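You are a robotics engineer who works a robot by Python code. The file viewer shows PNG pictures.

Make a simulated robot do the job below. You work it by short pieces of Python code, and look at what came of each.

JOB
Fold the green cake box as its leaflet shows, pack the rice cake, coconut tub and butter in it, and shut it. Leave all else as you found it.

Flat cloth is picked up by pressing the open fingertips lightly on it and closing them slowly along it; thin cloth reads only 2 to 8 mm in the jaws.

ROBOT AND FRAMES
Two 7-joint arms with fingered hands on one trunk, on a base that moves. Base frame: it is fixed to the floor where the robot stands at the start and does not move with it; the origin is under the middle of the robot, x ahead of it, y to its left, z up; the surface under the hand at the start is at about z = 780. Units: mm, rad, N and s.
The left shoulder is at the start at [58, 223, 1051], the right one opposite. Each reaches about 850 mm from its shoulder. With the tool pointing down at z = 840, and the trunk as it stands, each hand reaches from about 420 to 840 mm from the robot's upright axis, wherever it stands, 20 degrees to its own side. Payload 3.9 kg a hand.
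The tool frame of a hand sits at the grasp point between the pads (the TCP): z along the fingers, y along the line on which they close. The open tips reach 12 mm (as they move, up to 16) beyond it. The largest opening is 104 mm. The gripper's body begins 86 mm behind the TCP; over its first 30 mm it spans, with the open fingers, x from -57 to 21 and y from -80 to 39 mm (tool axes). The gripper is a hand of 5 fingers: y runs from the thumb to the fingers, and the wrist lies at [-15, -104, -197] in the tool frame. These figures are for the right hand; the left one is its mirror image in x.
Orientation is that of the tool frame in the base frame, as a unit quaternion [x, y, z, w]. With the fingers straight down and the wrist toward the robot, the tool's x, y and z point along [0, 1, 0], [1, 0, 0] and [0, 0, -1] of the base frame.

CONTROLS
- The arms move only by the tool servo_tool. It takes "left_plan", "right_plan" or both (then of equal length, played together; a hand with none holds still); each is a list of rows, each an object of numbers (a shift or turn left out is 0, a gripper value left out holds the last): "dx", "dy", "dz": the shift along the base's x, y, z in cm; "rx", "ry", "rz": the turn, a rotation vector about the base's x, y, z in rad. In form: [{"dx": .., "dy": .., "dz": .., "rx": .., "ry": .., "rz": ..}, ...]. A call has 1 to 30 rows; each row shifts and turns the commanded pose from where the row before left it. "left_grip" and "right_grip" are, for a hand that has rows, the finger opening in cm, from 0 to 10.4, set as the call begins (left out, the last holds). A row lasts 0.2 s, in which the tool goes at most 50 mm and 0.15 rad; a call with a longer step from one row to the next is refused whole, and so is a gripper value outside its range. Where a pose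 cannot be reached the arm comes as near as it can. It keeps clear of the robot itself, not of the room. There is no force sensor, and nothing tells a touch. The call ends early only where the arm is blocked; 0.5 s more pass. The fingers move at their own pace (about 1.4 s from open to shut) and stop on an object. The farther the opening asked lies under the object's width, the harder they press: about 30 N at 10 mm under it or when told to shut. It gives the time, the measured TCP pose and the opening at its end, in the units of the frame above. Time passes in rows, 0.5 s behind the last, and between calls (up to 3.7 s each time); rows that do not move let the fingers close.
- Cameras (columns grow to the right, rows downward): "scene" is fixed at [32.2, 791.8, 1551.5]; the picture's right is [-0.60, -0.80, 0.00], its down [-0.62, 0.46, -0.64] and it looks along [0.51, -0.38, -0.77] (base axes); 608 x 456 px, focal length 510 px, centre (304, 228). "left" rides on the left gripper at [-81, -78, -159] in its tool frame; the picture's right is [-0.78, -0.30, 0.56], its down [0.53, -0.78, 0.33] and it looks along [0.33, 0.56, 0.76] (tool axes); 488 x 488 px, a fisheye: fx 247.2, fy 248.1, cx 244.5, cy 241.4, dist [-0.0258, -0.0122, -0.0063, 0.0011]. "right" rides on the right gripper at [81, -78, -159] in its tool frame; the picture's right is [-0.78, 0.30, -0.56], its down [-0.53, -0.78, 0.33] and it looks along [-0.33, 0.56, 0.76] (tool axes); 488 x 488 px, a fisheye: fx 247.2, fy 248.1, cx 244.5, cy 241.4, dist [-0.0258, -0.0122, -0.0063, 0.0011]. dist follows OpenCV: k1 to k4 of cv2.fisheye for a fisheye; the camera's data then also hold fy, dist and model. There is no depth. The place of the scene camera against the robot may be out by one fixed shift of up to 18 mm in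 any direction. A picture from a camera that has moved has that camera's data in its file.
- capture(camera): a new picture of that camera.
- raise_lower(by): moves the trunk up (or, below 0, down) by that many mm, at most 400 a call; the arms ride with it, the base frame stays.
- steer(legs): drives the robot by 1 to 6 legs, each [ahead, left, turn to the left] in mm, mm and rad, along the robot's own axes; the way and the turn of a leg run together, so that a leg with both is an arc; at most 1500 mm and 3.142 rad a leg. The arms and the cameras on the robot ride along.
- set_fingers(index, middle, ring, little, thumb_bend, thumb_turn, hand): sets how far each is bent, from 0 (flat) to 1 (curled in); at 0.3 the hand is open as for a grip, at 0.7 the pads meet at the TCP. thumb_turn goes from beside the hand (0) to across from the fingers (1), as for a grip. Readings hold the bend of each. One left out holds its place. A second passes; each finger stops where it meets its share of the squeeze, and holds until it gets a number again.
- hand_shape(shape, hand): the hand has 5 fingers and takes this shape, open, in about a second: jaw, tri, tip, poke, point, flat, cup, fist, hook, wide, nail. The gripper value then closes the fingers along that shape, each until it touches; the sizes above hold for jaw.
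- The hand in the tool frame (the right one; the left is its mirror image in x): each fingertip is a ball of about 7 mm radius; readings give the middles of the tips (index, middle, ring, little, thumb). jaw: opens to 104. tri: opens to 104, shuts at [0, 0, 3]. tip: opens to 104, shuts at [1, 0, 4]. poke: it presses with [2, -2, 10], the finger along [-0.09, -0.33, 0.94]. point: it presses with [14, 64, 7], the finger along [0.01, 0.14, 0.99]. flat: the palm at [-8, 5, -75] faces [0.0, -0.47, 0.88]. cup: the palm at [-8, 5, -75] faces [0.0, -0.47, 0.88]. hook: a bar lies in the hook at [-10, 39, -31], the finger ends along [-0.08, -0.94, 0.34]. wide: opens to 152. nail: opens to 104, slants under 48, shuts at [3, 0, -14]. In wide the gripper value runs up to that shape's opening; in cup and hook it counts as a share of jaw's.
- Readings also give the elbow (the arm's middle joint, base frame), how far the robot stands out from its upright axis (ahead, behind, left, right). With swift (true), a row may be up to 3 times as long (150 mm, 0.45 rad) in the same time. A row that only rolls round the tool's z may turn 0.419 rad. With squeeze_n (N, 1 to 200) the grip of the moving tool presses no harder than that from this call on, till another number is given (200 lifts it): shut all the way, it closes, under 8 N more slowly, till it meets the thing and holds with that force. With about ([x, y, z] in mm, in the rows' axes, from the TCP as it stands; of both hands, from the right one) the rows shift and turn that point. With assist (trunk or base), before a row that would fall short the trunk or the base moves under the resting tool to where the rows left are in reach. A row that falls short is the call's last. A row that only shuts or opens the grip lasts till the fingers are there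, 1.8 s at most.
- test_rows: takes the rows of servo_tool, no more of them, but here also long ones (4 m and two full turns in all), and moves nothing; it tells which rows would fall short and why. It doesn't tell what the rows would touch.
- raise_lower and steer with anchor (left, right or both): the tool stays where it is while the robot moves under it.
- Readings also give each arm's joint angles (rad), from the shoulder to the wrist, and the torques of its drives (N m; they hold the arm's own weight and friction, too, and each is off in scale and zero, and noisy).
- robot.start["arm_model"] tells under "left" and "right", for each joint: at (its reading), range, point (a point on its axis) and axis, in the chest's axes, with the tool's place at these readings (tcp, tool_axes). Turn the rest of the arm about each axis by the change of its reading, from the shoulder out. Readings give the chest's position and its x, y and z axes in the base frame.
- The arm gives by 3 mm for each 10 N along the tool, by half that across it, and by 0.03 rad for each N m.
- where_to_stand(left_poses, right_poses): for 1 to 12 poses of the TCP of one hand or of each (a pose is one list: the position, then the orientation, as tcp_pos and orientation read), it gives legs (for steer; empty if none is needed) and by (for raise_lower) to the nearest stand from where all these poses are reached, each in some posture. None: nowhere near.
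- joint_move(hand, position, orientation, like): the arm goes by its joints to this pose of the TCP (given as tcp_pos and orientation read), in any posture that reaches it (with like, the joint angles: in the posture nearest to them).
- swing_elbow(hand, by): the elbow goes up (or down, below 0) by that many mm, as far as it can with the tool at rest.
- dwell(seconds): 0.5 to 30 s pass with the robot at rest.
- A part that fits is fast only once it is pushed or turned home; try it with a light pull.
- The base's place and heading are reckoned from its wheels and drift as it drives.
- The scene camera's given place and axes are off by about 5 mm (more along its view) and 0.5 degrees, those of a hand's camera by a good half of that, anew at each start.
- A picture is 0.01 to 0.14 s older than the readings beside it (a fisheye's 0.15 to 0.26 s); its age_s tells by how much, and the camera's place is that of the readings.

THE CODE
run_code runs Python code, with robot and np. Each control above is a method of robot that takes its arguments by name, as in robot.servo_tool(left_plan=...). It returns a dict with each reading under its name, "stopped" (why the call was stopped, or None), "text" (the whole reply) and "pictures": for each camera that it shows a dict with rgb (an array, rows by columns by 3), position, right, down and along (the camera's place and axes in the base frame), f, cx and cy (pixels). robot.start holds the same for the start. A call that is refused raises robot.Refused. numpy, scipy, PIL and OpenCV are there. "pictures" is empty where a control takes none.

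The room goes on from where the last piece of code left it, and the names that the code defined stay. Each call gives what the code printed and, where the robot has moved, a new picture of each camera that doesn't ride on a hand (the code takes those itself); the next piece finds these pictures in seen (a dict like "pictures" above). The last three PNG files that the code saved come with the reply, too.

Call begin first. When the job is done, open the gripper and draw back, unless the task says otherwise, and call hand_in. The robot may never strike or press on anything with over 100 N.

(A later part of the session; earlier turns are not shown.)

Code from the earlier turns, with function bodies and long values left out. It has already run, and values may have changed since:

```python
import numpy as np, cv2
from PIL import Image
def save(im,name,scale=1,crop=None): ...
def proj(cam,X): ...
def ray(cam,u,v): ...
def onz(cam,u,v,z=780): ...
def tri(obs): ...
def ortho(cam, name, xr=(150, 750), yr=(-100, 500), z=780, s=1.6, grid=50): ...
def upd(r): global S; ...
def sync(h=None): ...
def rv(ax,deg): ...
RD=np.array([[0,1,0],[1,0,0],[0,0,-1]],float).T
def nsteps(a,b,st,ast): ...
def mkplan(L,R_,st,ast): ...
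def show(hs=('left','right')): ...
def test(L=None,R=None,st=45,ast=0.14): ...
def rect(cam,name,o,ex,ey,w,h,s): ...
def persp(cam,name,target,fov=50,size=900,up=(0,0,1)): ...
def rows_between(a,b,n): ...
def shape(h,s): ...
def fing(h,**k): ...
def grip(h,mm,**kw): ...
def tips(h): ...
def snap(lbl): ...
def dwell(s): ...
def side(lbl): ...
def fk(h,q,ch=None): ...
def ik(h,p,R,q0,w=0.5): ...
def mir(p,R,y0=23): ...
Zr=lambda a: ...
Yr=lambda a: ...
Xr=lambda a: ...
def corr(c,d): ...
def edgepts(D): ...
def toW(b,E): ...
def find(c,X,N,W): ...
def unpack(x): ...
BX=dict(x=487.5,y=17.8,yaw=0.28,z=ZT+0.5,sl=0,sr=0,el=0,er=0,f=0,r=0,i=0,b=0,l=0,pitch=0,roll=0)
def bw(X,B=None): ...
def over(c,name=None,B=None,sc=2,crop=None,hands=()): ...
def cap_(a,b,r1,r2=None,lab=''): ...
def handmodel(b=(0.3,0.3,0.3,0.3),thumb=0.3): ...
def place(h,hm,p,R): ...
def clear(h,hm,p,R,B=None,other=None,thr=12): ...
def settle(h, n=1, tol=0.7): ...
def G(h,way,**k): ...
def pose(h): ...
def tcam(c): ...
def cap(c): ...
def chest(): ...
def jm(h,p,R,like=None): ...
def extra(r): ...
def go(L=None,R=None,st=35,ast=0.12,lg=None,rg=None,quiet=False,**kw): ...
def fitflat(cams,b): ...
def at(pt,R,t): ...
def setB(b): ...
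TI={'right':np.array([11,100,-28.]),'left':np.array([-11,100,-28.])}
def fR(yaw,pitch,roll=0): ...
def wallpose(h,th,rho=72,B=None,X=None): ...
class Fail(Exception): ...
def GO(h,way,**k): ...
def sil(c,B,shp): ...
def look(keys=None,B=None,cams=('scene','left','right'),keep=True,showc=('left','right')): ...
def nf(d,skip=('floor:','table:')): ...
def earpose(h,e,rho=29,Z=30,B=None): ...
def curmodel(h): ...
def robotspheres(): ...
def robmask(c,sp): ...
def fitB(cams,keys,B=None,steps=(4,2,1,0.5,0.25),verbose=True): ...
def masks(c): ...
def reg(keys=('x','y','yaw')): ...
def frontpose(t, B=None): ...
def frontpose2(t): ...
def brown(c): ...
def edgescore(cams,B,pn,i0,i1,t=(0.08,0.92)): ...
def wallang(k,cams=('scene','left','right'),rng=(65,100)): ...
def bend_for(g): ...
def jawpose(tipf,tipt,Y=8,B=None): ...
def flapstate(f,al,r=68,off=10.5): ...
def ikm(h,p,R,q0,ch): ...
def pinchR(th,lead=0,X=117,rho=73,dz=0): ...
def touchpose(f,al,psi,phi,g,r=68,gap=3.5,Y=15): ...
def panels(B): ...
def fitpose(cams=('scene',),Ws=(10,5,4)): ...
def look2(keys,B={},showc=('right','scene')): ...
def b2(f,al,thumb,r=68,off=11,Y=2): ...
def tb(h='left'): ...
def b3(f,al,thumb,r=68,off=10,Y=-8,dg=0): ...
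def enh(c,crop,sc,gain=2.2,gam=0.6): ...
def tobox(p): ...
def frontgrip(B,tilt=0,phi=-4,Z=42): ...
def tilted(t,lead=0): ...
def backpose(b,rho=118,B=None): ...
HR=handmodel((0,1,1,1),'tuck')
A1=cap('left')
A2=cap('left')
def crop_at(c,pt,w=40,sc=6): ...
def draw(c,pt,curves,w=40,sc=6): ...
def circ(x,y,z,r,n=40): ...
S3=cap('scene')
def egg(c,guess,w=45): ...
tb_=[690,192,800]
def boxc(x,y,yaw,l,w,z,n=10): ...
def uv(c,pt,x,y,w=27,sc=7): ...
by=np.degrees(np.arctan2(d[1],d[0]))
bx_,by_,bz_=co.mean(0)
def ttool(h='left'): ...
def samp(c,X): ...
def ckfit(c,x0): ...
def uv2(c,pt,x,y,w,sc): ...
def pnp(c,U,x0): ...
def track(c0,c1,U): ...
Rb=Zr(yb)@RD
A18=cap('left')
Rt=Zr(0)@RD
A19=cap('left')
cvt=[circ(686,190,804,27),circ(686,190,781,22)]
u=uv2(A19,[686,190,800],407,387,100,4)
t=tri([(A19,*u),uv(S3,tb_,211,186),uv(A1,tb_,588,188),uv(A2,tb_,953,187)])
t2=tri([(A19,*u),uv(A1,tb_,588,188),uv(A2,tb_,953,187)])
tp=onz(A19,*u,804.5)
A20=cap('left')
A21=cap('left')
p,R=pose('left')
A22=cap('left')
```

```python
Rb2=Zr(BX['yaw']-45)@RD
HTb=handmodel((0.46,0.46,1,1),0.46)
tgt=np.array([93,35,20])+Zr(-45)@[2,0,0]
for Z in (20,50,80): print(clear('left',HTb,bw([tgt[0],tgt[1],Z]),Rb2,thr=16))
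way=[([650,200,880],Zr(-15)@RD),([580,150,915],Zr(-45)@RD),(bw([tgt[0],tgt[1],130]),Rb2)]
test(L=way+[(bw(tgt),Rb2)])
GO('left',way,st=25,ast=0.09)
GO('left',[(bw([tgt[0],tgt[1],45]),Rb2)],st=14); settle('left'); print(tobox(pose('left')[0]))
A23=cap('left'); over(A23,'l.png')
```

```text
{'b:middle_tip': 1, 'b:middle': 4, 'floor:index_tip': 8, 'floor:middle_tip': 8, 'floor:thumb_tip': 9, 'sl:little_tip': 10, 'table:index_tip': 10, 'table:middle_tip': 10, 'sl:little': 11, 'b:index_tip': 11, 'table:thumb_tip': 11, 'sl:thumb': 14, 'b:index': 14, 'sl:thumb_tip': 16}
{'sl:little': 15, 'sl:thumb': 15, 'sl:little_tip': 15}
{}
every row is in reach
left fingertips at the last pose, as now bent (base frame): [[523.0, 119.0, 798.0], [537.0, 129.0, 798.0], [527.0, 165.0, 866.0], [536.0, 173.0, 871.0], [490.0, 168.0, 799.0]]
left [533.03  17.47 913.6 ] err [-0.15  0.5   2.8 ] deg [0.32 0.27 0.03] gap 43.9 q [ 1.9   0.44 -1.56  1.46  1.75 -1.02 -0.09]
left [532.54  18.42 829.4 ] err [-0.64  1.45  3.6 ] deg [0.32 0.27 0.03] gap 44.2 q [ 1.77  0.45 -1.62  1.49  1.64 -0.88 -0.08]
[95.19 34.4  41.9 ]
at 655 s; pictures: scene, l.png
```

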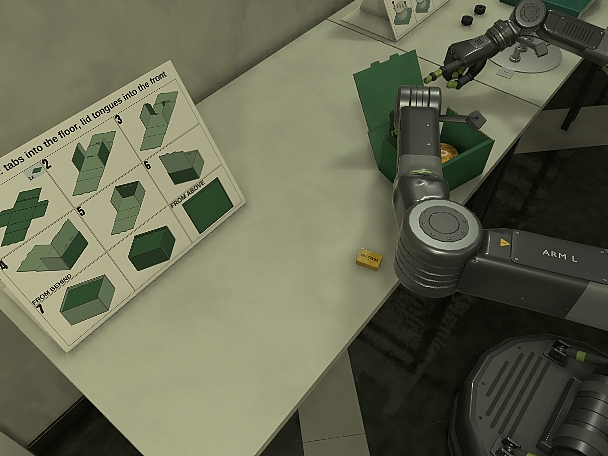

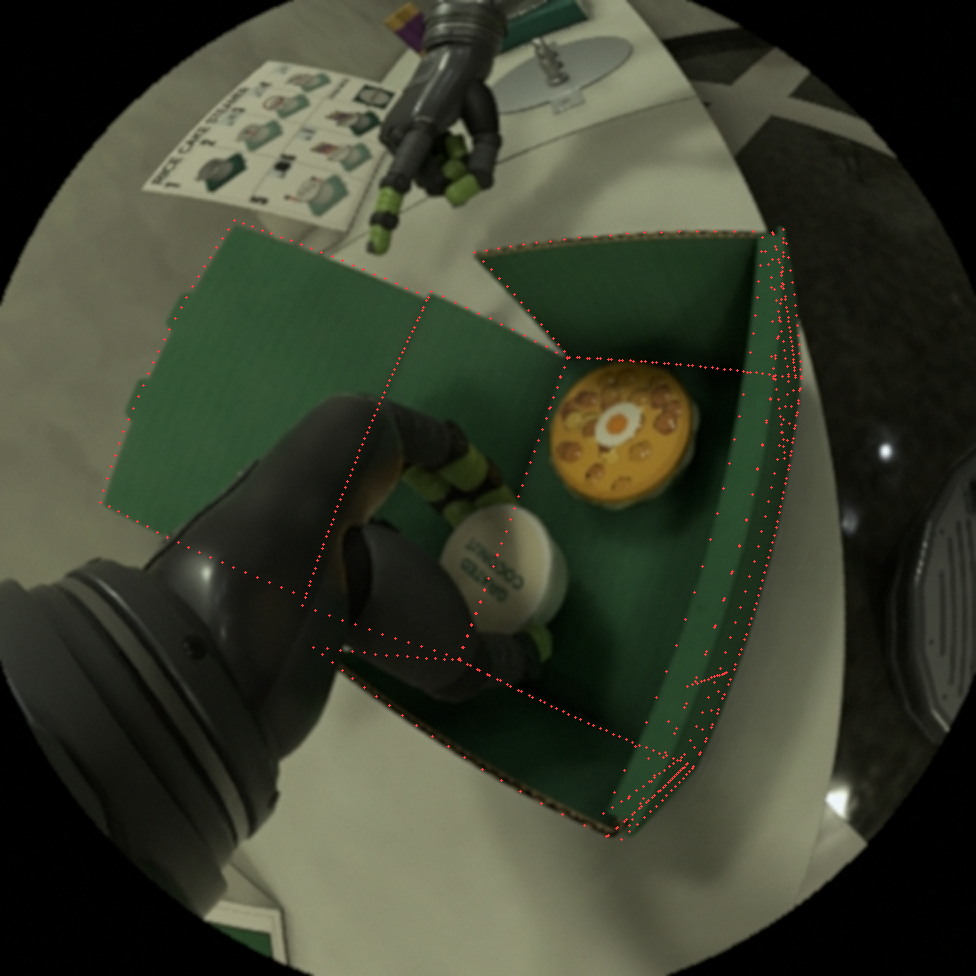

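```python
GO('left',[(bw([91,36,24]),Rb2)],st=6); settle('left'); print(tobox(pose('left')[0]))
GO('left',[(bw([91,36,17.5]),Rb2)],st=3); print(tobox(pose('left')[0]),ttool()[[0,1,4]].tolist())
if tobox(pose('left')[0])[2]>19: settle('left'); print(tobox(pose('left')[0]),ttool()[[0,1,4]].tolist())
A24=cap('left')
grip('left',64); dwell(1.0); print(ttool()[[0,1,4]].tolist())
A25=cap('left')
Image.fromarray(np.hstack([enh(A24,(170,170,390,390),3),enh(A25,(170,170,390,390),3)])).save('a.png')
```

```text
left [530.84  20.28 803.6 ] err [ 0.16 -0.04 -1.2 ] deg [-0.11 -0.01  0.03] gap 44.2 q [ 1.72  0.46 -1.64  1.49  1.6  -0.84 -0.08]
[91.6  35.44 23.2 ]
left [530.79  19.26 797.8 ] err [ 0.11 -1.06 -0.5 ] deg [-0.1  -0.13  0.03] gap 43.8 q [ 1.71  0.46 -1.64  1.49  1.59 -0.83 -0.08]
[91.43 35.02 17.  ] [[-7.3, 26.9, 3.4], [8.7, 28.4, 3.8], [-1.4, -32.2, 3.1]]
[[-8.6, 37.7, 3.6], [8.6, 39.4, 4.0], [0.3, -39.6, 3.4]]
at 660 s; pictures: scene, a.png
```

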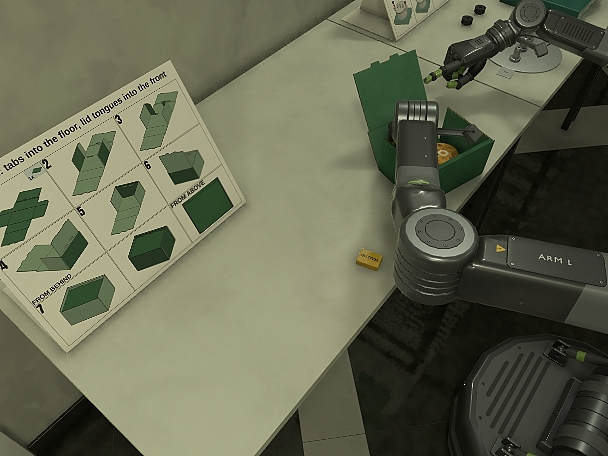

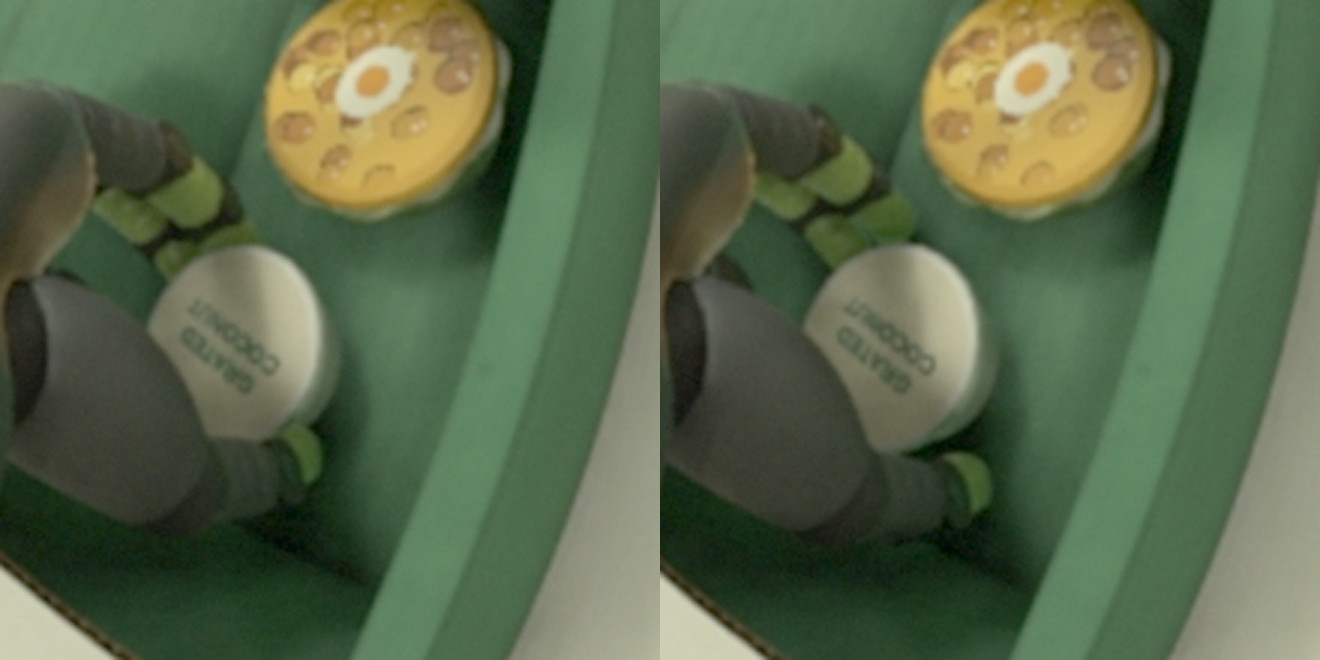

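```python
GO('left',[(bw([90.5,36,45]),Rb2)],st=7)
GO('left',[(bw([88,34,135]),Rb2)],st=25)
A26=cap('left')
Ru=Zr(-75)@RD
test(L=[([470,200,915],Ru),([462.5,268,850],Ru),([462.5,268,794],Ru)])
GO('left',[([470,200,915],Ru),([462.5,268,845],Ru)],st=30,lg=56); settle('left')
A27=cap('left')
cvb=[boxc(bx_,by_,by,41,29,bz_),boxc(bx_,by_,by,41,29,780)]
Image.fromarray(draw(A27,[462,268,790],cvb,100,4)).save('a.png'); over(A26,'l.png')
```

```text
left [530.01  19.45 824.3 ] err [-0.19 -1.02 -1.5 ] deg [-0.11 -0.01  0.03] gap 63.9 q [ 1.76  0.46 -1.63  1.5   1.62 -0.87 -0.07]
left [527.47  17.1  914.8 ] err [ 0.26 -2.26 -1.  ] deg [-0.1  -0.13  0.14] gap 63.9 q [ 1.89  0.45 -1.54  1.48  1.72 -1.02 -0.07]
every row is in reach
left fingertips at the last pose, as now bent (base frame): [[394.0, 332.0, 790.0], [409.0, 340.0, 790.0], [402.0, 388.0, 849.0], [412.0, 395.0, 855.0], [364.0, 405.0, 790.0]]
left [463.36 267.58 843.1 ] err [ 0.86 -0.42 -1.9 ] deg [-0.34 -0.    0.15] gap 55.4 q [ 1.66  1.1  -1.44  1.7   1.98 -1.14 -0.8 ]
at 667 s; pictures: scene, a.png, l.png
```

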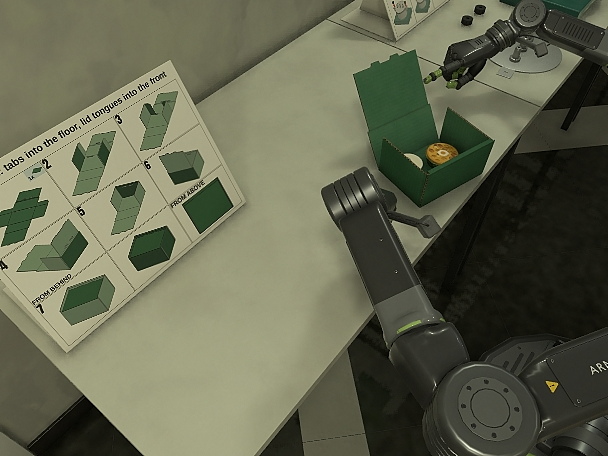

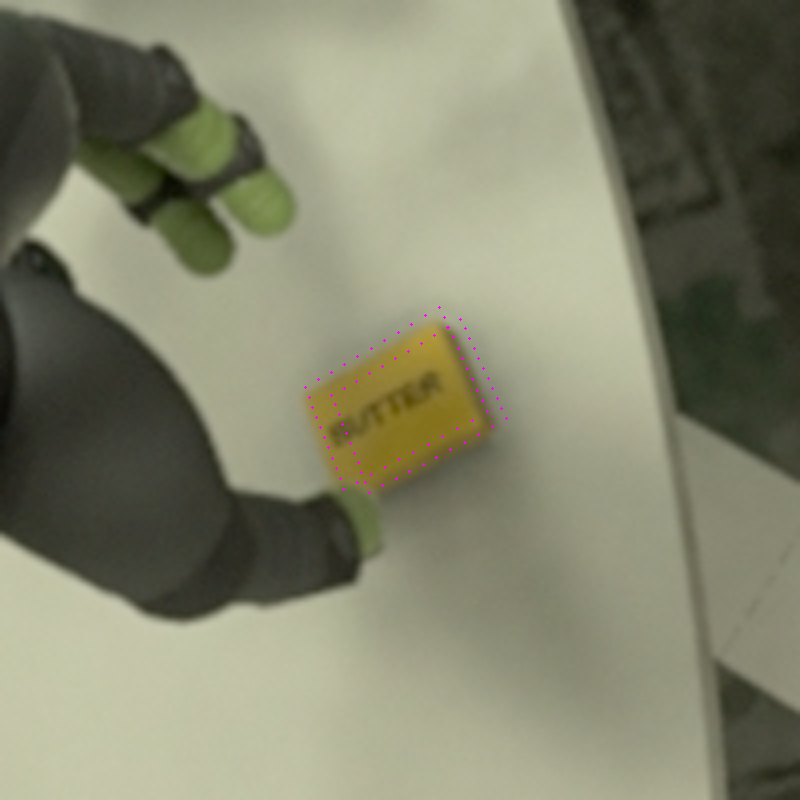

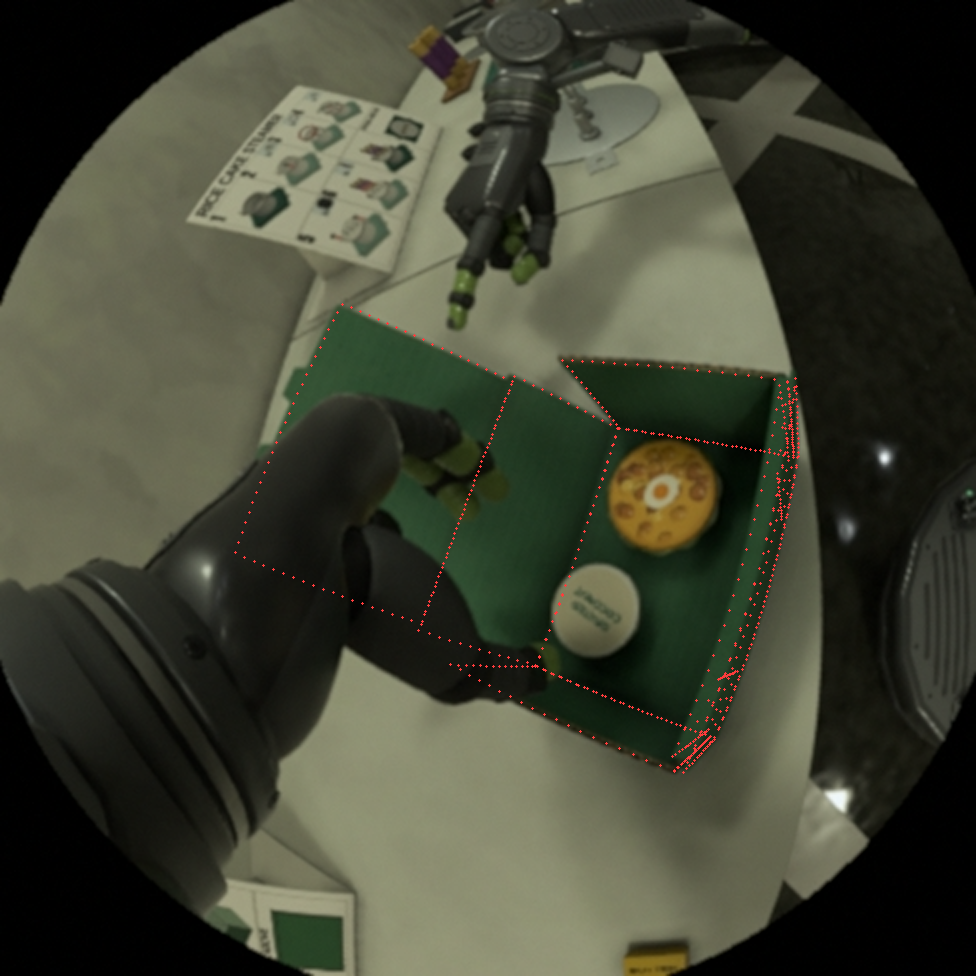

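```python
cs_=np.array([onz(A27,*uv2(A27,[462,268,790],x,y,100,4),794.5) for x,y in [(303,396),(441,321),(484,430)]]); print(cs_,np.linalg.norm(np.diff(cs_,axis=0),axis=1))
bc=(cs_[0]+cs_[2])/2; d=cs_[0]-cs_[1]; byw=np.degrees(np.arctan2(d[1],d[0])); print(bc,byw)
print('tub in box',tobox(onz(A26,596/2,610/2,807)),'cake',tobox(onz(A26,661/2,491/2,812)))
Ru=Zr(byw-90)@RD
GO('left',[([bc[0],bc[1],815],Ru),([bc[0],bc[1],797],Ru)],st=9); settle('left')
GO('left',[([bc[0],bc[1],794],Ru)],st=3)
A28=cap('left')
Image.fromarray(draw(A28,[462,268,790],[boxc(bc[0],bc[1],byw,41,29,794.5)],100,4)).save('a.png')
```

```text
[[486.62 261.93 794.5 ]
 [446.39 252.6  794.5 ]
 [440.05 281.12 794.5 ]] [41.3  29.22]
[463.34 271.52 794.5 ] 13.065455388758682
tub in box [90.65 37.13 26.2 ] cake [ 73.03 -39.    31.2 ]
left [461.87 271.15 796.6 ] err [-1.46 -0.38 -0.4 ] deg [ 0.12  0.11 -0.17] gap 55.4 q [ 1.6   1.09 -1.5   1.67  1.98 -1.07 -0.9 ]
left [462.99 270.25 795.4 ] err [-0.35 -1.27  1.4 ] deg [ 0.12  0.11 -0.17] gap 55.4 q [ 1.6   1.09 -1.5   1.67  1.98 -1.07 -0.9 ]
at 670 s; pictures: scene, a.png
```

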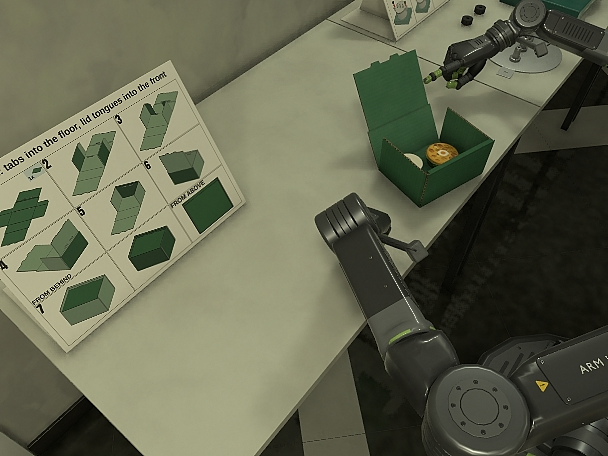

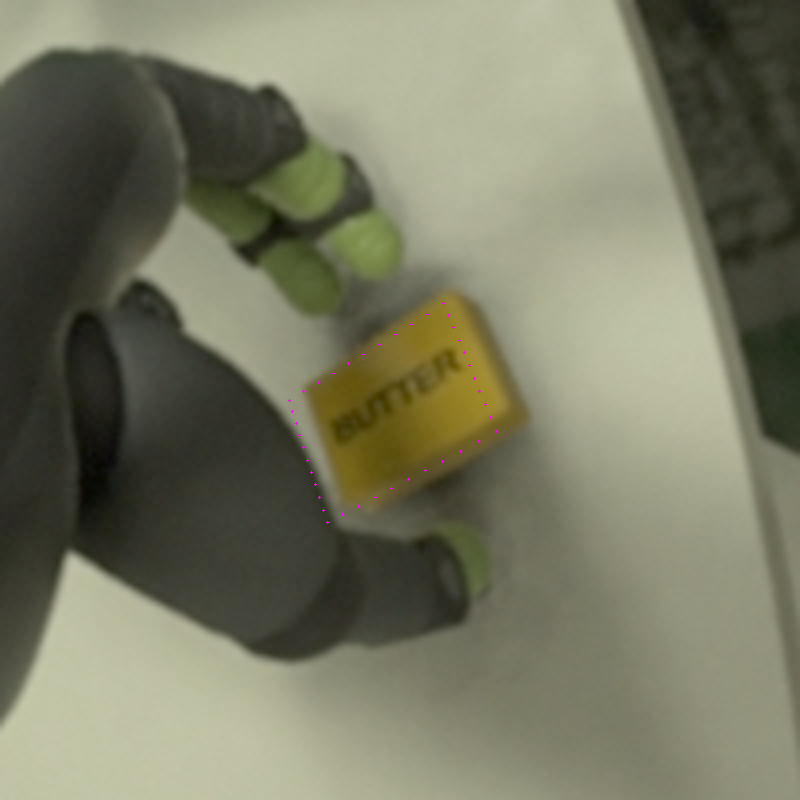

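```python
for a,b in zip([(303,396),(441,321),(484,430)],[(305,390),(458,290),(508,408)]):
    ua=uv2(A27,[462,268,790],*a,100,4); ub=uv2(A28,[462,268,790],*b,100,4)
    print(tri([(A27,*ua),(A28,*ub)]),onz(A28,*ub,794.5),onz(A28,*ub,791))
print(onz(A28,*uv2(A28,[462,268,790],529,420,100,4),780))
print(tips('left'))
```

```text
(array([492.53, 257.04, 781.57]), [array([ 1. , -1.4]), array([-1.1,  1.6])]) [482.05 261.09 794.5 ] [484.49 259.67 791.  ]
(array([445.12, 251.47, 793.55]), [array([ 1.4, -1.2]), array([-1.6,  1.5])]) [443.02 251.14 794.5 ] [444.63 249.51 791.  ]
(array([433.86, 282.24, 806.43]), [array([ 1.9, -1.8]), array([-2.4,  2.3])]) [436.85 277.46 794.5 ] [438.33 276.39 791.  ]
[438.93 276.73 780.  ]
[[462.76 234.51 790.93]
 [479.18 238.06 791.4 ]
 [485.51 282.04 851.38]
 [496.13 285.89 856.97]
 [455.3  304.71 792.68]]
at 670 s; pictures: none, as the robot has not moved
```

```python
GO('left',[([461.5,270,792.3],Ru)],st=3)
grip('left',0,squeeze_n=4); dwell(1.5); show(['left']); print(ttool()[[0,1,4]].tolist()); zb=pose('left')[0][2]
A29=cap('left')
sync('left'); p,R=pose('left'); GO('left',[(p+[0,0,16],R)],st=5); dwell(1.0); print(ttool()[[0,1,4]].tolist())
A30=cap('left')
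Image.fromarray(np.hstack([enh(A29,(170,170,370,390),3),enh(A30,(170,170,370,390),3)])).save('a.png')
```

```text
left [461.95 268.96 793.7 ] err [ 0.45 -1.04  1.4 ] deg [ 0.12  0.11 -0.17] gap 55.4 q [ 1.6   1.09 -1.5   1.68  1.98 -1.06 -0.9 ]
left [461.66 269.03 793.5 ] err [ 0.16 -0.97  1.2 ] deg [ 0.12  0.11 -0.17] gap 26.2 q [ 1.6   1.09 -1.5   1.68  1.98 -1.06 -0.9 ]
[[-9.4, 19.0, 4.0], [7.6, 18.1, 3.8], [-0.2, -22.4, 2.1]]
left [463.48 268.07 811.5 ] err [ 1.82 -0.97  2.  ] deg [0. 0. 0.] gap 26.2 q [ 1.62  1.09 -1.48  1.68  1.99 -1.1  -0.88]
[[-9.0, 19.3, 3.7], [7.6, 18.1, 3.8], [-0.2, -22.4, 2.1]]
at 676 s; pictures: scene, a.png
```

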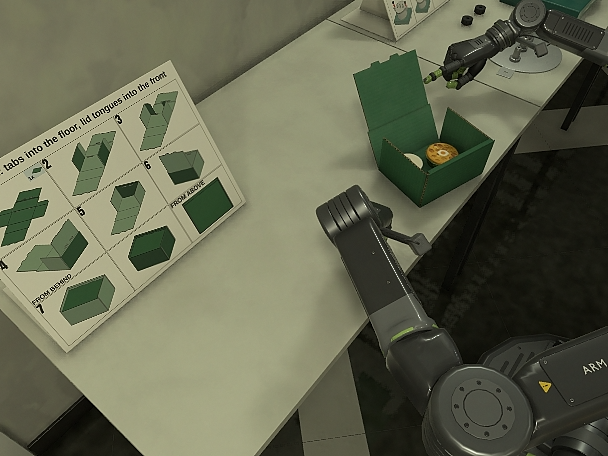

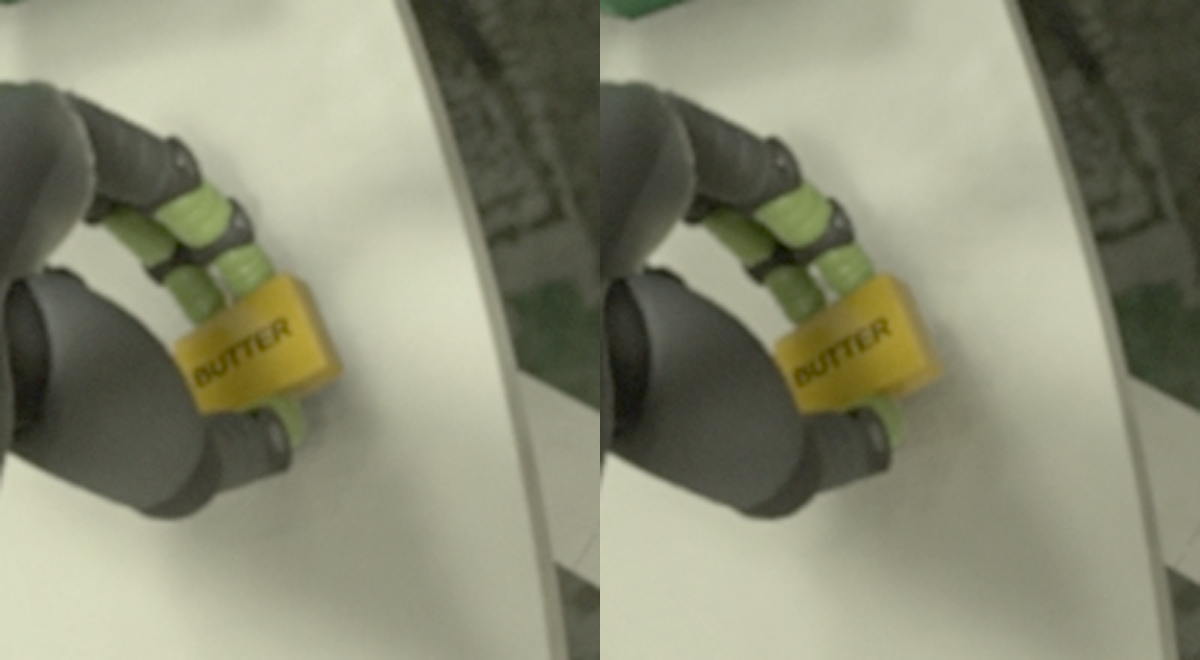

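```python
HB=handmodel((0.555,0.555,1,1),0.555)
def itemclear(s):
    q=(Zr(-BX['yaw'])@(s[:,:3]-bw([0,0,0])).T).T; out=[]
    for (X,Y,r,Z) in ((73,-39,35,27),(90.6,37,27.5,27)):
        dr=np.maximum(np.hypot(q[:,0]-X,q[:,1]-Y)-r,0); dz=np.maximum(q[:,2]-Z,0); out.append((np.hypot(dr,dz)-s[:,3]).min())
    return np.round(out,1)
res=[]
for yw in (-70,-80,-90,-100):
  for X in (35,38,41):
    for Y in (20,26,32,38):
        R_=Zr(BX['yaw']+yw)@RD; c=clear('left',HB,bw([X,Y,16]),R_,thr=30); c={k:v for k,v in c.items() if not k.startswith(('floor','table','el','er'))}
        ic=itemclear(place('left',HB,bw([X,Y,16]),R_))
        bcn=boxc(X,Y,yw+90,41,29,0)+Zr(yw)@[-2,-2,0]
        bm=min(bcn[:,0].min()-9,np.hypot(bcn[:,0]-90.6,bcn[:,1]-37).min()-27.5)
        res.append((min(min(c.values()),ic.min(),bm),yw,X,Y,list(c.items())[:2],ic,round(bm,1)))
for r in sorted(res,key=lambda t:-t[0])[:8]: print(r)
```

```text
(np.float64(2.213583667443528), -70, 38, 38, [('sl:thumb', 3), ('r:thumb', 5)], array([2.4, 4.2]), np.float64(2.2))
(2, -100, 38, 38, [('sl:thumb', 2), ('r:palm', 4)], array([ 5. , 18.6]), np.float64(4.7))
(2, -100, 41, 38, [('sl:thumb', 2), ('r:palm', 7)], array([ 3.2, 16.1]), np.float64(3.0))
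(np.float64(1.671223336388687), -100, 35, 32, [('r:palm', 2), ('r:index', 2)], array([ 2.8, 20.8]), np.float64(1.7))
(np.float64(1.671223336388687), -100, 35, 38, [('sl:thumb', 2), ('r:palm', 2)], array([ 7. , 20.2]), np.float64(1.7))
(np.float64(1.1), -80, 38, 38, [('sl:thumb', 2), ('sl:thumb_tip', 8)], array([1.1, 9. ]), np.float64(4.0))
(1, -90, 35, 38, [('sl:thumb', 1), ('r:palm', 5)], array([ 3.7, 16.5]), np.float64(3.5))
(1, -90, 38, 38, [('sl:thumb', 1), ('sl:thumb_tip', 7)], array([ 2. , 13.9]), np.float64(6.5))
at 676 s; pictures: none, as the robot has not moved
```

```python
HB=handmodel((0.565,0.565,1,1),0.565)
res=[]
for ro in (0,4,8):
 for yw in (-70,-80,-90,-100):
  for X in (36,38,40):
    for Y in (34,37,40,43,46):
        R_=Zr(BX['yaw'])@Xr(ro)@Zr(yw)@RD; c=clear('left',HB,bw([X,Y,17]),R_,thr=30); c={k:v for k,v in c.items() if not k.startswith(('floor','table','el','er'))}
        ic=itemclear(place('left',HB,bw([X,Y,17]),R_))
        bcn=boxc(X,Y,yw+90,41,29,0)+Zr(yw)@[-2,-2,0]
        bm=min(bcn[:,0].min()-9,np.hypot(bcn[:,0]-90.6,bcn[:,1]-37).min()-27.5)
        res.append((round(float(min(min(c.values()),ic.min(),bm)),1),ro,yw,X,Y,list(c.items())[:2],ic,round(bm,1)))
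for r in sorted(res,key=lambda t:-t[0])[:8]: print(r)
p,R=pose('left')
q_=np.array([onz(A30,170+(x-600+.5)/3-.5,170+(y+.5)/3-.5,p[2]+0.5) for x,y in ((773,342),(887,273),(925,356))]); print((q_-p)@R)
```

```text
(4.9, 8, -100, 40, 43, [('sl:thumb', 5), ('r:palm', 5)], array([ 5.1, 13.4]), np.float64(4.9))
(4.3, 8, -90, 36, 43, [('sl:thumb', 5), ('r:palm', 5)], array([ 4.3, 12.5]), np.float64(4.5))
(4.0, 4, -90, 36, 40, [('sl:thumb', 4), ('r:palm', 6)], array([ 4.1, 13.9]), np.float64(4.5))
(4.0, 4, -100, 38, 40, [('sl:thumb', 4), ('r:palm', 4)], array([ 5.9, 16.7]), np.float64(4.7))
(4.0, 4, -100, 40, 40, [('sl:thumb', 4), ('r:palm', 6)], array([ 4.7, 14.9]), np.float64(4.4))
(3.8, 4, -100, 38, 37, [('r:palm', 4), ('i:palm', 4)], array([ 3.8, 18.1]), np.float64(4.7))
(3.3, 8, -90, 38, 43, [('sl:thumb', 5), ('sl:thumb_tip', 7)], array([ 3.3, 10.6]), np.float64(6.5))
(3.2, 0, -100, 38, 34, [('r:palm', 5), ('r:index', 5)], array([ 3.2, 18.6]), np.float64(4.7))
[[ 18.29  11.44  -0.55]
 [-20.93  11.04  -0.5 ]
 [-21.98 -14.31  -0.43]]
at 676 s; pictures: none, as the robot has not moved
```

```python
Rb3=Zr(BX['yaw'])@Xr(6)@Zr(-97)@RD
way=[([468,230,880],Ru),([475,150,910],Zr(-95)@RD),(bw([42,36,125]),Rb3)]
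test(L=way+[(bw([39,41,17]),Rb3)])
GO('left',way,st=25,ast=0.09); settle('left')
GO('left',[(bw([41,37,80]),Rb3),(bw([39.5,40,45]),Rb3)],st=12); settle('left'); print(tobox(pose('left')[0]))
A31=cap('left'); over(A31,'l.png')
```

```text
every row is in reach
left fingertips at the last pose, as now bent (base frame): [[447.0, 140.0, 793.0], [462.0, 137.0, 792.0], [483.0, 151.0, 861.0], [494.0, 149.0, 867.0], [463.0, 179.0, 798.0]]
left [482.74  33.23 905.4 ] err [-1.36 -2.31 -0.4 ] deg [-0.17 -0.36  0.35] gap 25.4 q [ 1.82  0.33 -1.44  1.26  2.06 -1.47 -1.05]
left [486.58  42.89 826.3 ] err [3.61 2.77 0.5 ] deg [-0.    0.11 -0.31] gap 25.4 q [ 1.71  0.36 -1.51  1.27  2.01 -1.37 -1.14]
[39.53 40.06 44.4 ]
at 683 s; pictures: scene, l.png
```

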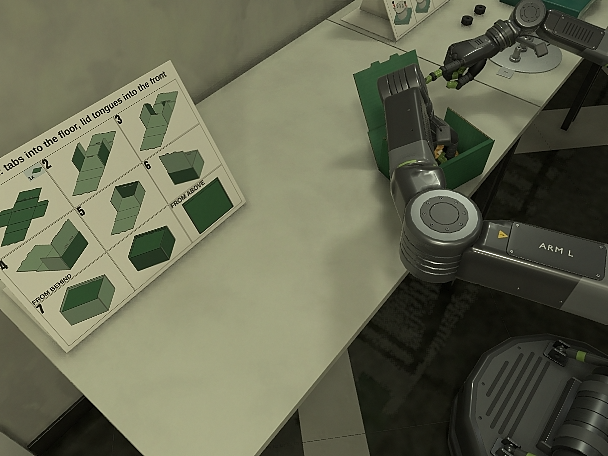

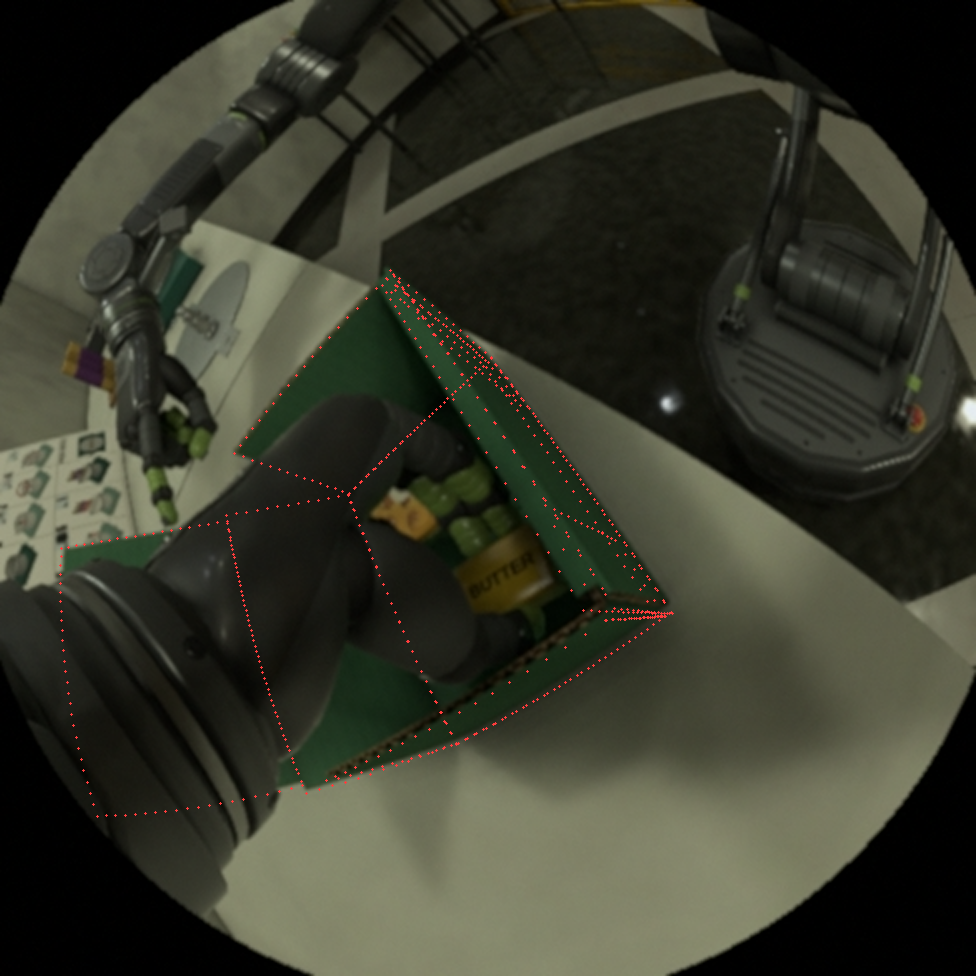

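```python
GO('left',[(bw([39.5,38,25]),Rb3)],st=6); settle('left'); print(tobox(pose('left')[0]))
GO('left',[(bw([39.5,38,17]),Rb3)],st=3); print(tobox(pose('left')[0]),ttool()[[0,1,4]].tolist())
if tobox(pose('left')[0])[2]>18.5: settle('left'); print(tobox(pose('left')[0]),ttool()[[0,1,4]].tolist())
A32=cap('left')
grip('left',36); dwell(1.0); print(ttool()[[0,1,4]].tolist())
A33=cap('left')
Image.fromarray(np.hstack([enh(A32,(170,170,390,390),3),enh(A33,(170,170,390,390),3)])).save('a.png')
```

```text
left [482.23  36.14 806.3 ] err [-0.12 -2.08  0.5 ] deg [-0.    0.11 -0.31] gap 25.4 q [ 1.67  0.35 -1.51  1.28  1.98 -1.34 -1.14]
[39.31 40.34 25.7 ]
left [481.93  40.75 797.6 ] err [-0.43  2.53 -0.2 ] deg [0.03 0.18 0.27] gap 26.8 q [ 1.66  0.36 -1.51  1.29  1.97 -1.33 -1.13]
[38.31 40.27 16.8 ] [[-9.0, 19.3, 3.7], [9.0, 19.3, 3.6], [0.4, -21.3, 3.0]]
[[-9.4, 25.4, 4.1], [8.6, 25.3, 4.3], [-0.3, -26.1, 2.8]]
at 688 s; pictures: scene, a.png
```

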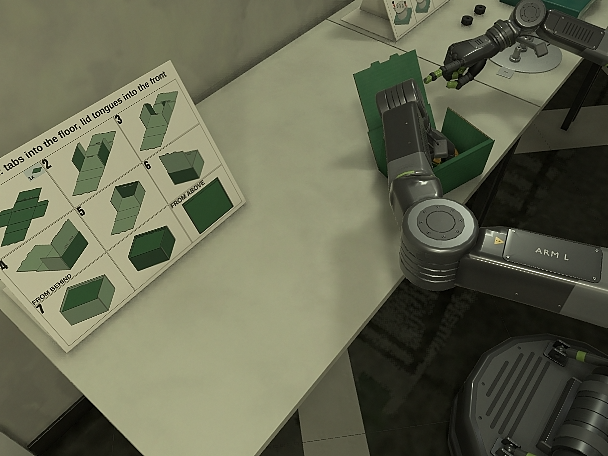

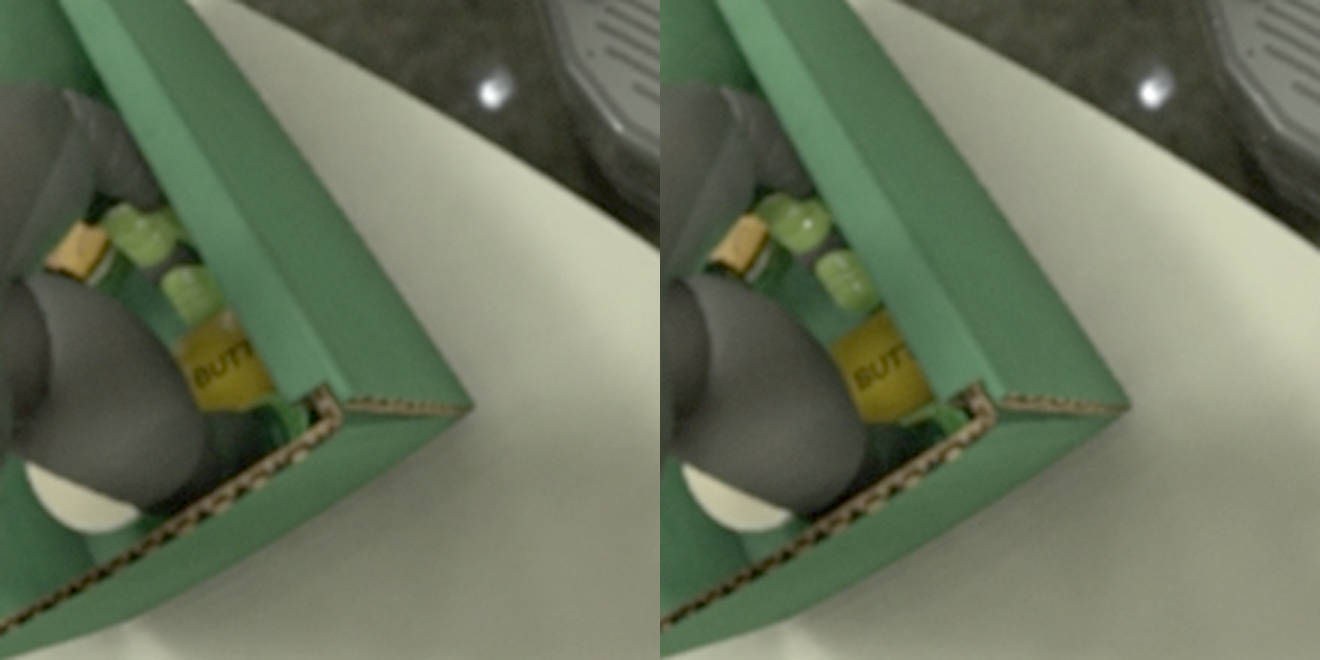

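```python
sync('left'); p,R=pose('left')
GO('left',[(bw([39,40,35]),Rb3)],st=6)
GO('left',[(bw([44,32,70]),Rb3),(bw([50,25,135]),Rb3)],st=15)
GO('left',[(bw([90,70,170]),Zr(BX['yaw']-20)@RD)],st=25)
B4=look(['x','y','yaw','b','l','sl','sr'],showc=('left','scene'),keep=False)
```

```text
left [481.69  39.78 816.2 ] err [-0.81 -0.5   0.4 ] deg [0.03 0.18 0.27] gap 35.7 q [ 1.7   0.36 -1.52  1.29  2.   -1.34 -1.12]
left [486.92  19.73 915.5 ] err [-1.38 -2.87 -0.3 ] deg [ 0.05 -0.43  0.24] gap 35.7 q [ 1.84  0.28 -1.44  1.2   2.07 -1.48 -1.05]
left [541.08  51.22 951.  ] err [ 0.79 -1.73  0.2 ] deg [ 0.15 -0.07 -0.06] gap 35.7 q [ 2.1   0.5  -1.71  1.58  1.59 -1.    0.48]
fit 43456 35700 {'x': 436.0, 'y': 14.4, 'yaw': -15.5, 'b': 55.2, 'l': 0.8, 'sl': 91.5, 'sr': 90.8}
at 694 s; pictures: scene, l.png, s.png
```

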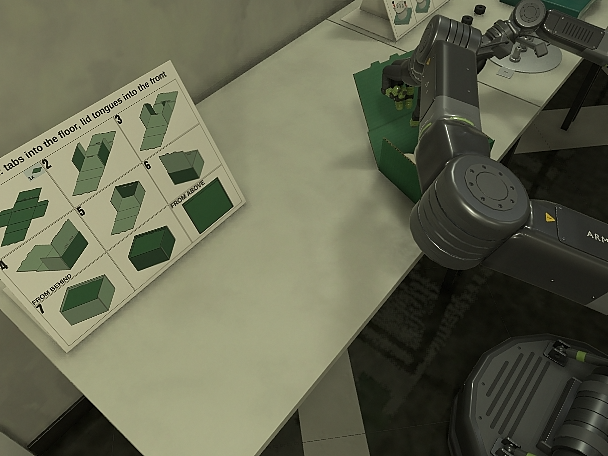

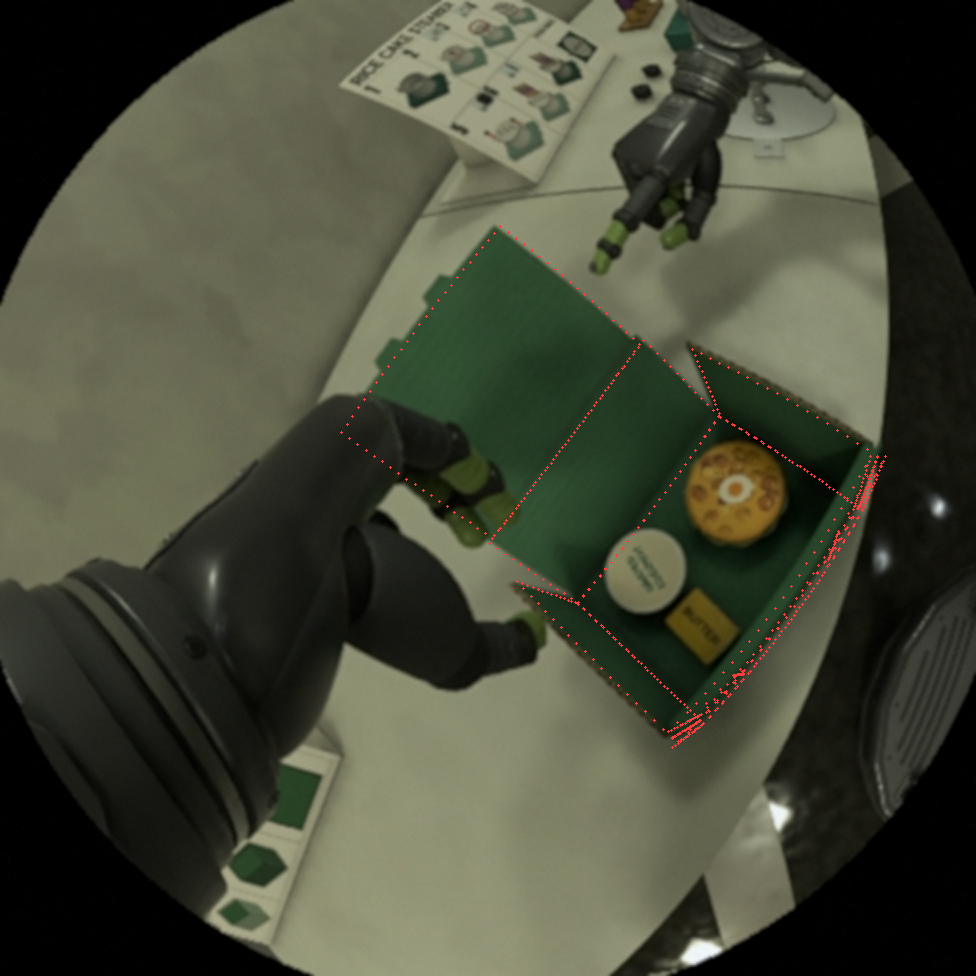

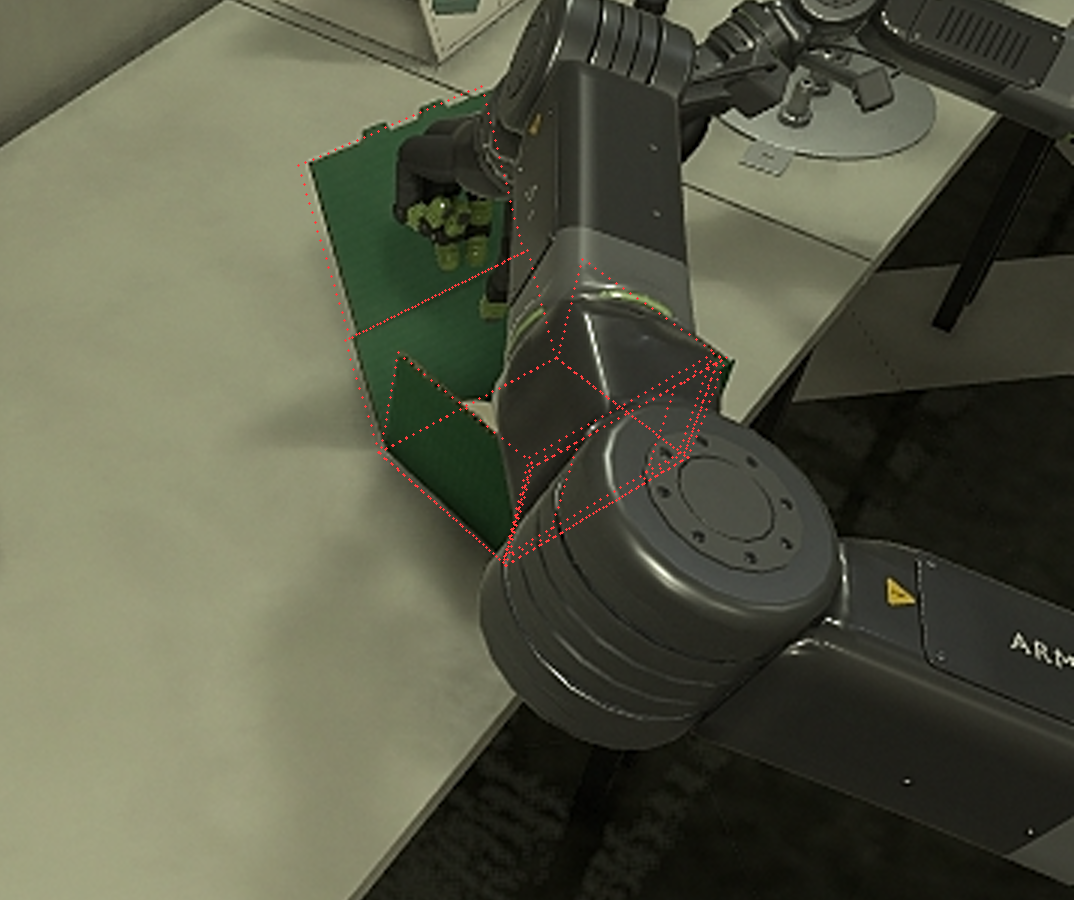

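```python
HS=handmodel((0.71,)*4,0.71)
Rs=Zr(BX['yaw'])@Yr(3)@RD
def lidpt(b,l,d,off=8.5):
    a=np.radians(b); f=np.radians(b+l)
    return np.array([129.3+83.5*np.cos(a)+d*np.cos(f)+off*np.sin(f),83.5*np.sin(a)+d*np.sin(f)-off*np.cos(f)])
def lidpose(b,l,d=80,off=8.5,Y=-42,B=None):
    B=B or BX; q=lidpt(b,l,d,off); f=b+l
    R=Zr(B['yaw'])@fR(np.interp(f,[55,90,135,180],[88,100,92,80]),np.interp(f,[55,90,135,180],[5,10,20,24]),np.interp(f,[55,100,180],[45,45,10]))
    return at(bw([q[0],Y,q[1]],B),R,TI['right'])
print(TI['right'],np.round(ttool('right'),1).tolist())
HRp=handmodel((0,1,1,1),0.71)
pS=bw([-46,-35,35])
print(clear('left',HS,pS,Rs,thr=20))
seq=[(55,0),(70,3),(86,14),(88,30),(88,45),(86,62),(82,80),(81,90),(82,96),(90,90)]
for b,l in seq:
    print(b,l,clear('right',HR,*lidpose(b,l),B=dict(BX,b=b,l=l),other=place('left',HS,pS,Rs),thr=16))
test(R=[lidpose(55,0,off=25,Y=-110),lidpose(55,0,off=25)]+[lidpose(b,l) for b,l in seq])
test(L=[(bw([-30,20,170]),Rs),(bw([-65,-35,120]),Rs),(bw([-60,-35,35]),Rs),(pS,Rs)])
```

```text
[ 11. 100. -28.] [[10.9, 96.2, -24.9], [-10.8, -7.0, -57.3], [-24.9, -9.6, -62.1], [-36.9, -10.5, -66.8], [17.7, 31.0, -26.9]]
{'f:little': 1, 'f:ring': 1, 'r:little': 1, 'f:middle': 2, 'f:index': 2, 'r:ring': 2, 'r:middle': 2, 'r:index': 2, 'er:index': 5, 'i:little': 8, 'i:ring': 8, 'i:middle': 9, 'i:index': 9, 'er:middle': 15, 'f:palm': 15, 'r:palm': 15, 'er:palm': 18, 'i:palm': 19}
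55 0 {'l:index': -3, 'l:index_tip': 0, 'l:thumb_tip': 5}
70 3 {'l:index_tip': 1, 'l:index': 2, 'l:thumb_tip': 10}
86 14 {'l:index_tip': 1, 'l:index': 5, 'l:thumb_tip': 14}
88 30 {'l:index_tip': 1, 'l:index': 6, 'l:thumb_tip': 14}
88 45 {'l:index_tip': 1, 'l:index': 7, 'l:thumb_tip': 13}
86 62 {'l:index_tip': 1, 'l:index': 8, 'l:thumb_tip': 12}
82 80 {'l:index_tip': 1, 'l:index': 9, 'sr:thumb_tip': 10, 'l:thumb_tip': 10}
81 90 {'l:index_tip': 1, 'sr:thumb_tip': 3, 'l:thumb_tip': 9, 'l:index': 9}
82 96 {'l:index_tip': 1, 'sr:thumb_tip': 3, 'l:thumb_tip': 8, 'l:index': 10, 'sr:index': 15}
90 90 {'l:index_tip': 1, 'sr:thumb_tip': 3, 'l:thumb_tip': 8, 'l:index': 10, 'sr:index': 14}
every row is in reach
right fingertips at the last pose, as now bent (base frame): [[462.0, 70.0, 869.0], [450.0, -39.0, 882.0], [464.0, -47.0, 884.0], [475.0, -52.0, 886.0], [434.0, 11.0, 863.0]]
every row is in reach
left fingertips at the last pose, as now bent (base frame): [[391.0, 75.0, 811.0], [392.0, 93.0, 811.0], [365.0, 110.0, 872.0], [365.0, 122.0, 879.0], [341.0, 87.0, 815.0]]
at 694 s; pictures: scene
```

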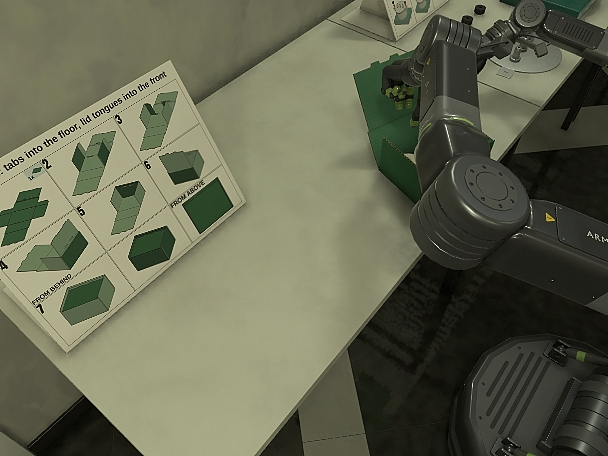

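```python
HRo=handmodel((0,1,1,1),0.3)
for b,l in seq:
    print(b,l,clear('right',HRo,*lidpose(b,l),B=dict(BX,b=b,l=l),other=place('left',HS,pS,Rs),thr=25))
sync()
GO('left',[(bw([20,40,175]),Rs),(bw([-70,-20,150]),Rs)],st=30)
shape('left','jaw'); grip('left',0,squeeze_n=8)
GO('right',[lidpose(55,0,off=25,Y=-115)],st=20)
fing('right',index=0,thumb_bend=0.3,thumb_turn=1); dwell(1.5)
print(ttool('right').tolist(),ttool('left').tolist())
B4=look(['x','y','yaw','b','l'],showc=('left','right','scene'),keep=False)
```

```text
55 0 {'l:index': -3, 'l:index_tip': 0}
70 3 {'l:index_tip': 1, 'l:index': 2}
86 14 {'l:index_tip': 1, 'l:index': 5}
88 30 {'l:index_tip': 1, 'l:index': 6}
88 45 {'l:index_tip': 1, 'l:index': 7}
86 62 {'l:index_tip': 1, 'l:index': 8}
82 80 {'l:index_tip': 1, 'l:index': 9}
81 90 {'l:index_tip': 1, 'l:index': 9, 'sr:index': 23}
82 96 {'l:index_tip': 1, 'l:index': 10, 'sr:index': 15, 'sr:index_tip': 24}
90 90 {'l:index_tip': 1, 'l:index': 10, 'sr:index': 14, 'sr:index_tip': 24}
left [360.15  15.41 931.9 ] err [-0.1  -1.71  1.1 ] deg [0.08 0.06 0.2 ] gap 35.7 q [ 2.31  0.41 -1.74  2.18  1.42 -1.27  1.52]
right [ 558.19 -223.46  844.2 ] err [-0.76  0.21  0.48] deg [ 0.25  0.29 -0.14] gap 50.5 q [ 1.3   0.62 -0.74  0.68  2.16 -1.59 -0.7 ]
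[[10.9, 96.2, -24.9], [-10.8, -7.0, -57.3], [-24.9, -9.6, -62.1], [-36.9, -10.5, -66.8], [0.6, -58.8, 2.2]] [[-6.8, 4.3, 3.9], [11.2, 1.8, 2.3], [27.2, 3.3, 0.9], [42.9, 6.8, -11.9], [0.2, -3.8, 2.1]]
fit 22248 20897 {'x': 432.5, 'y': 15.4, 'yaw': -17.5, 'b': 54.2, 'l': 1.5}
at 705 s; pictures: scene, l.png, r.png, s.png
```

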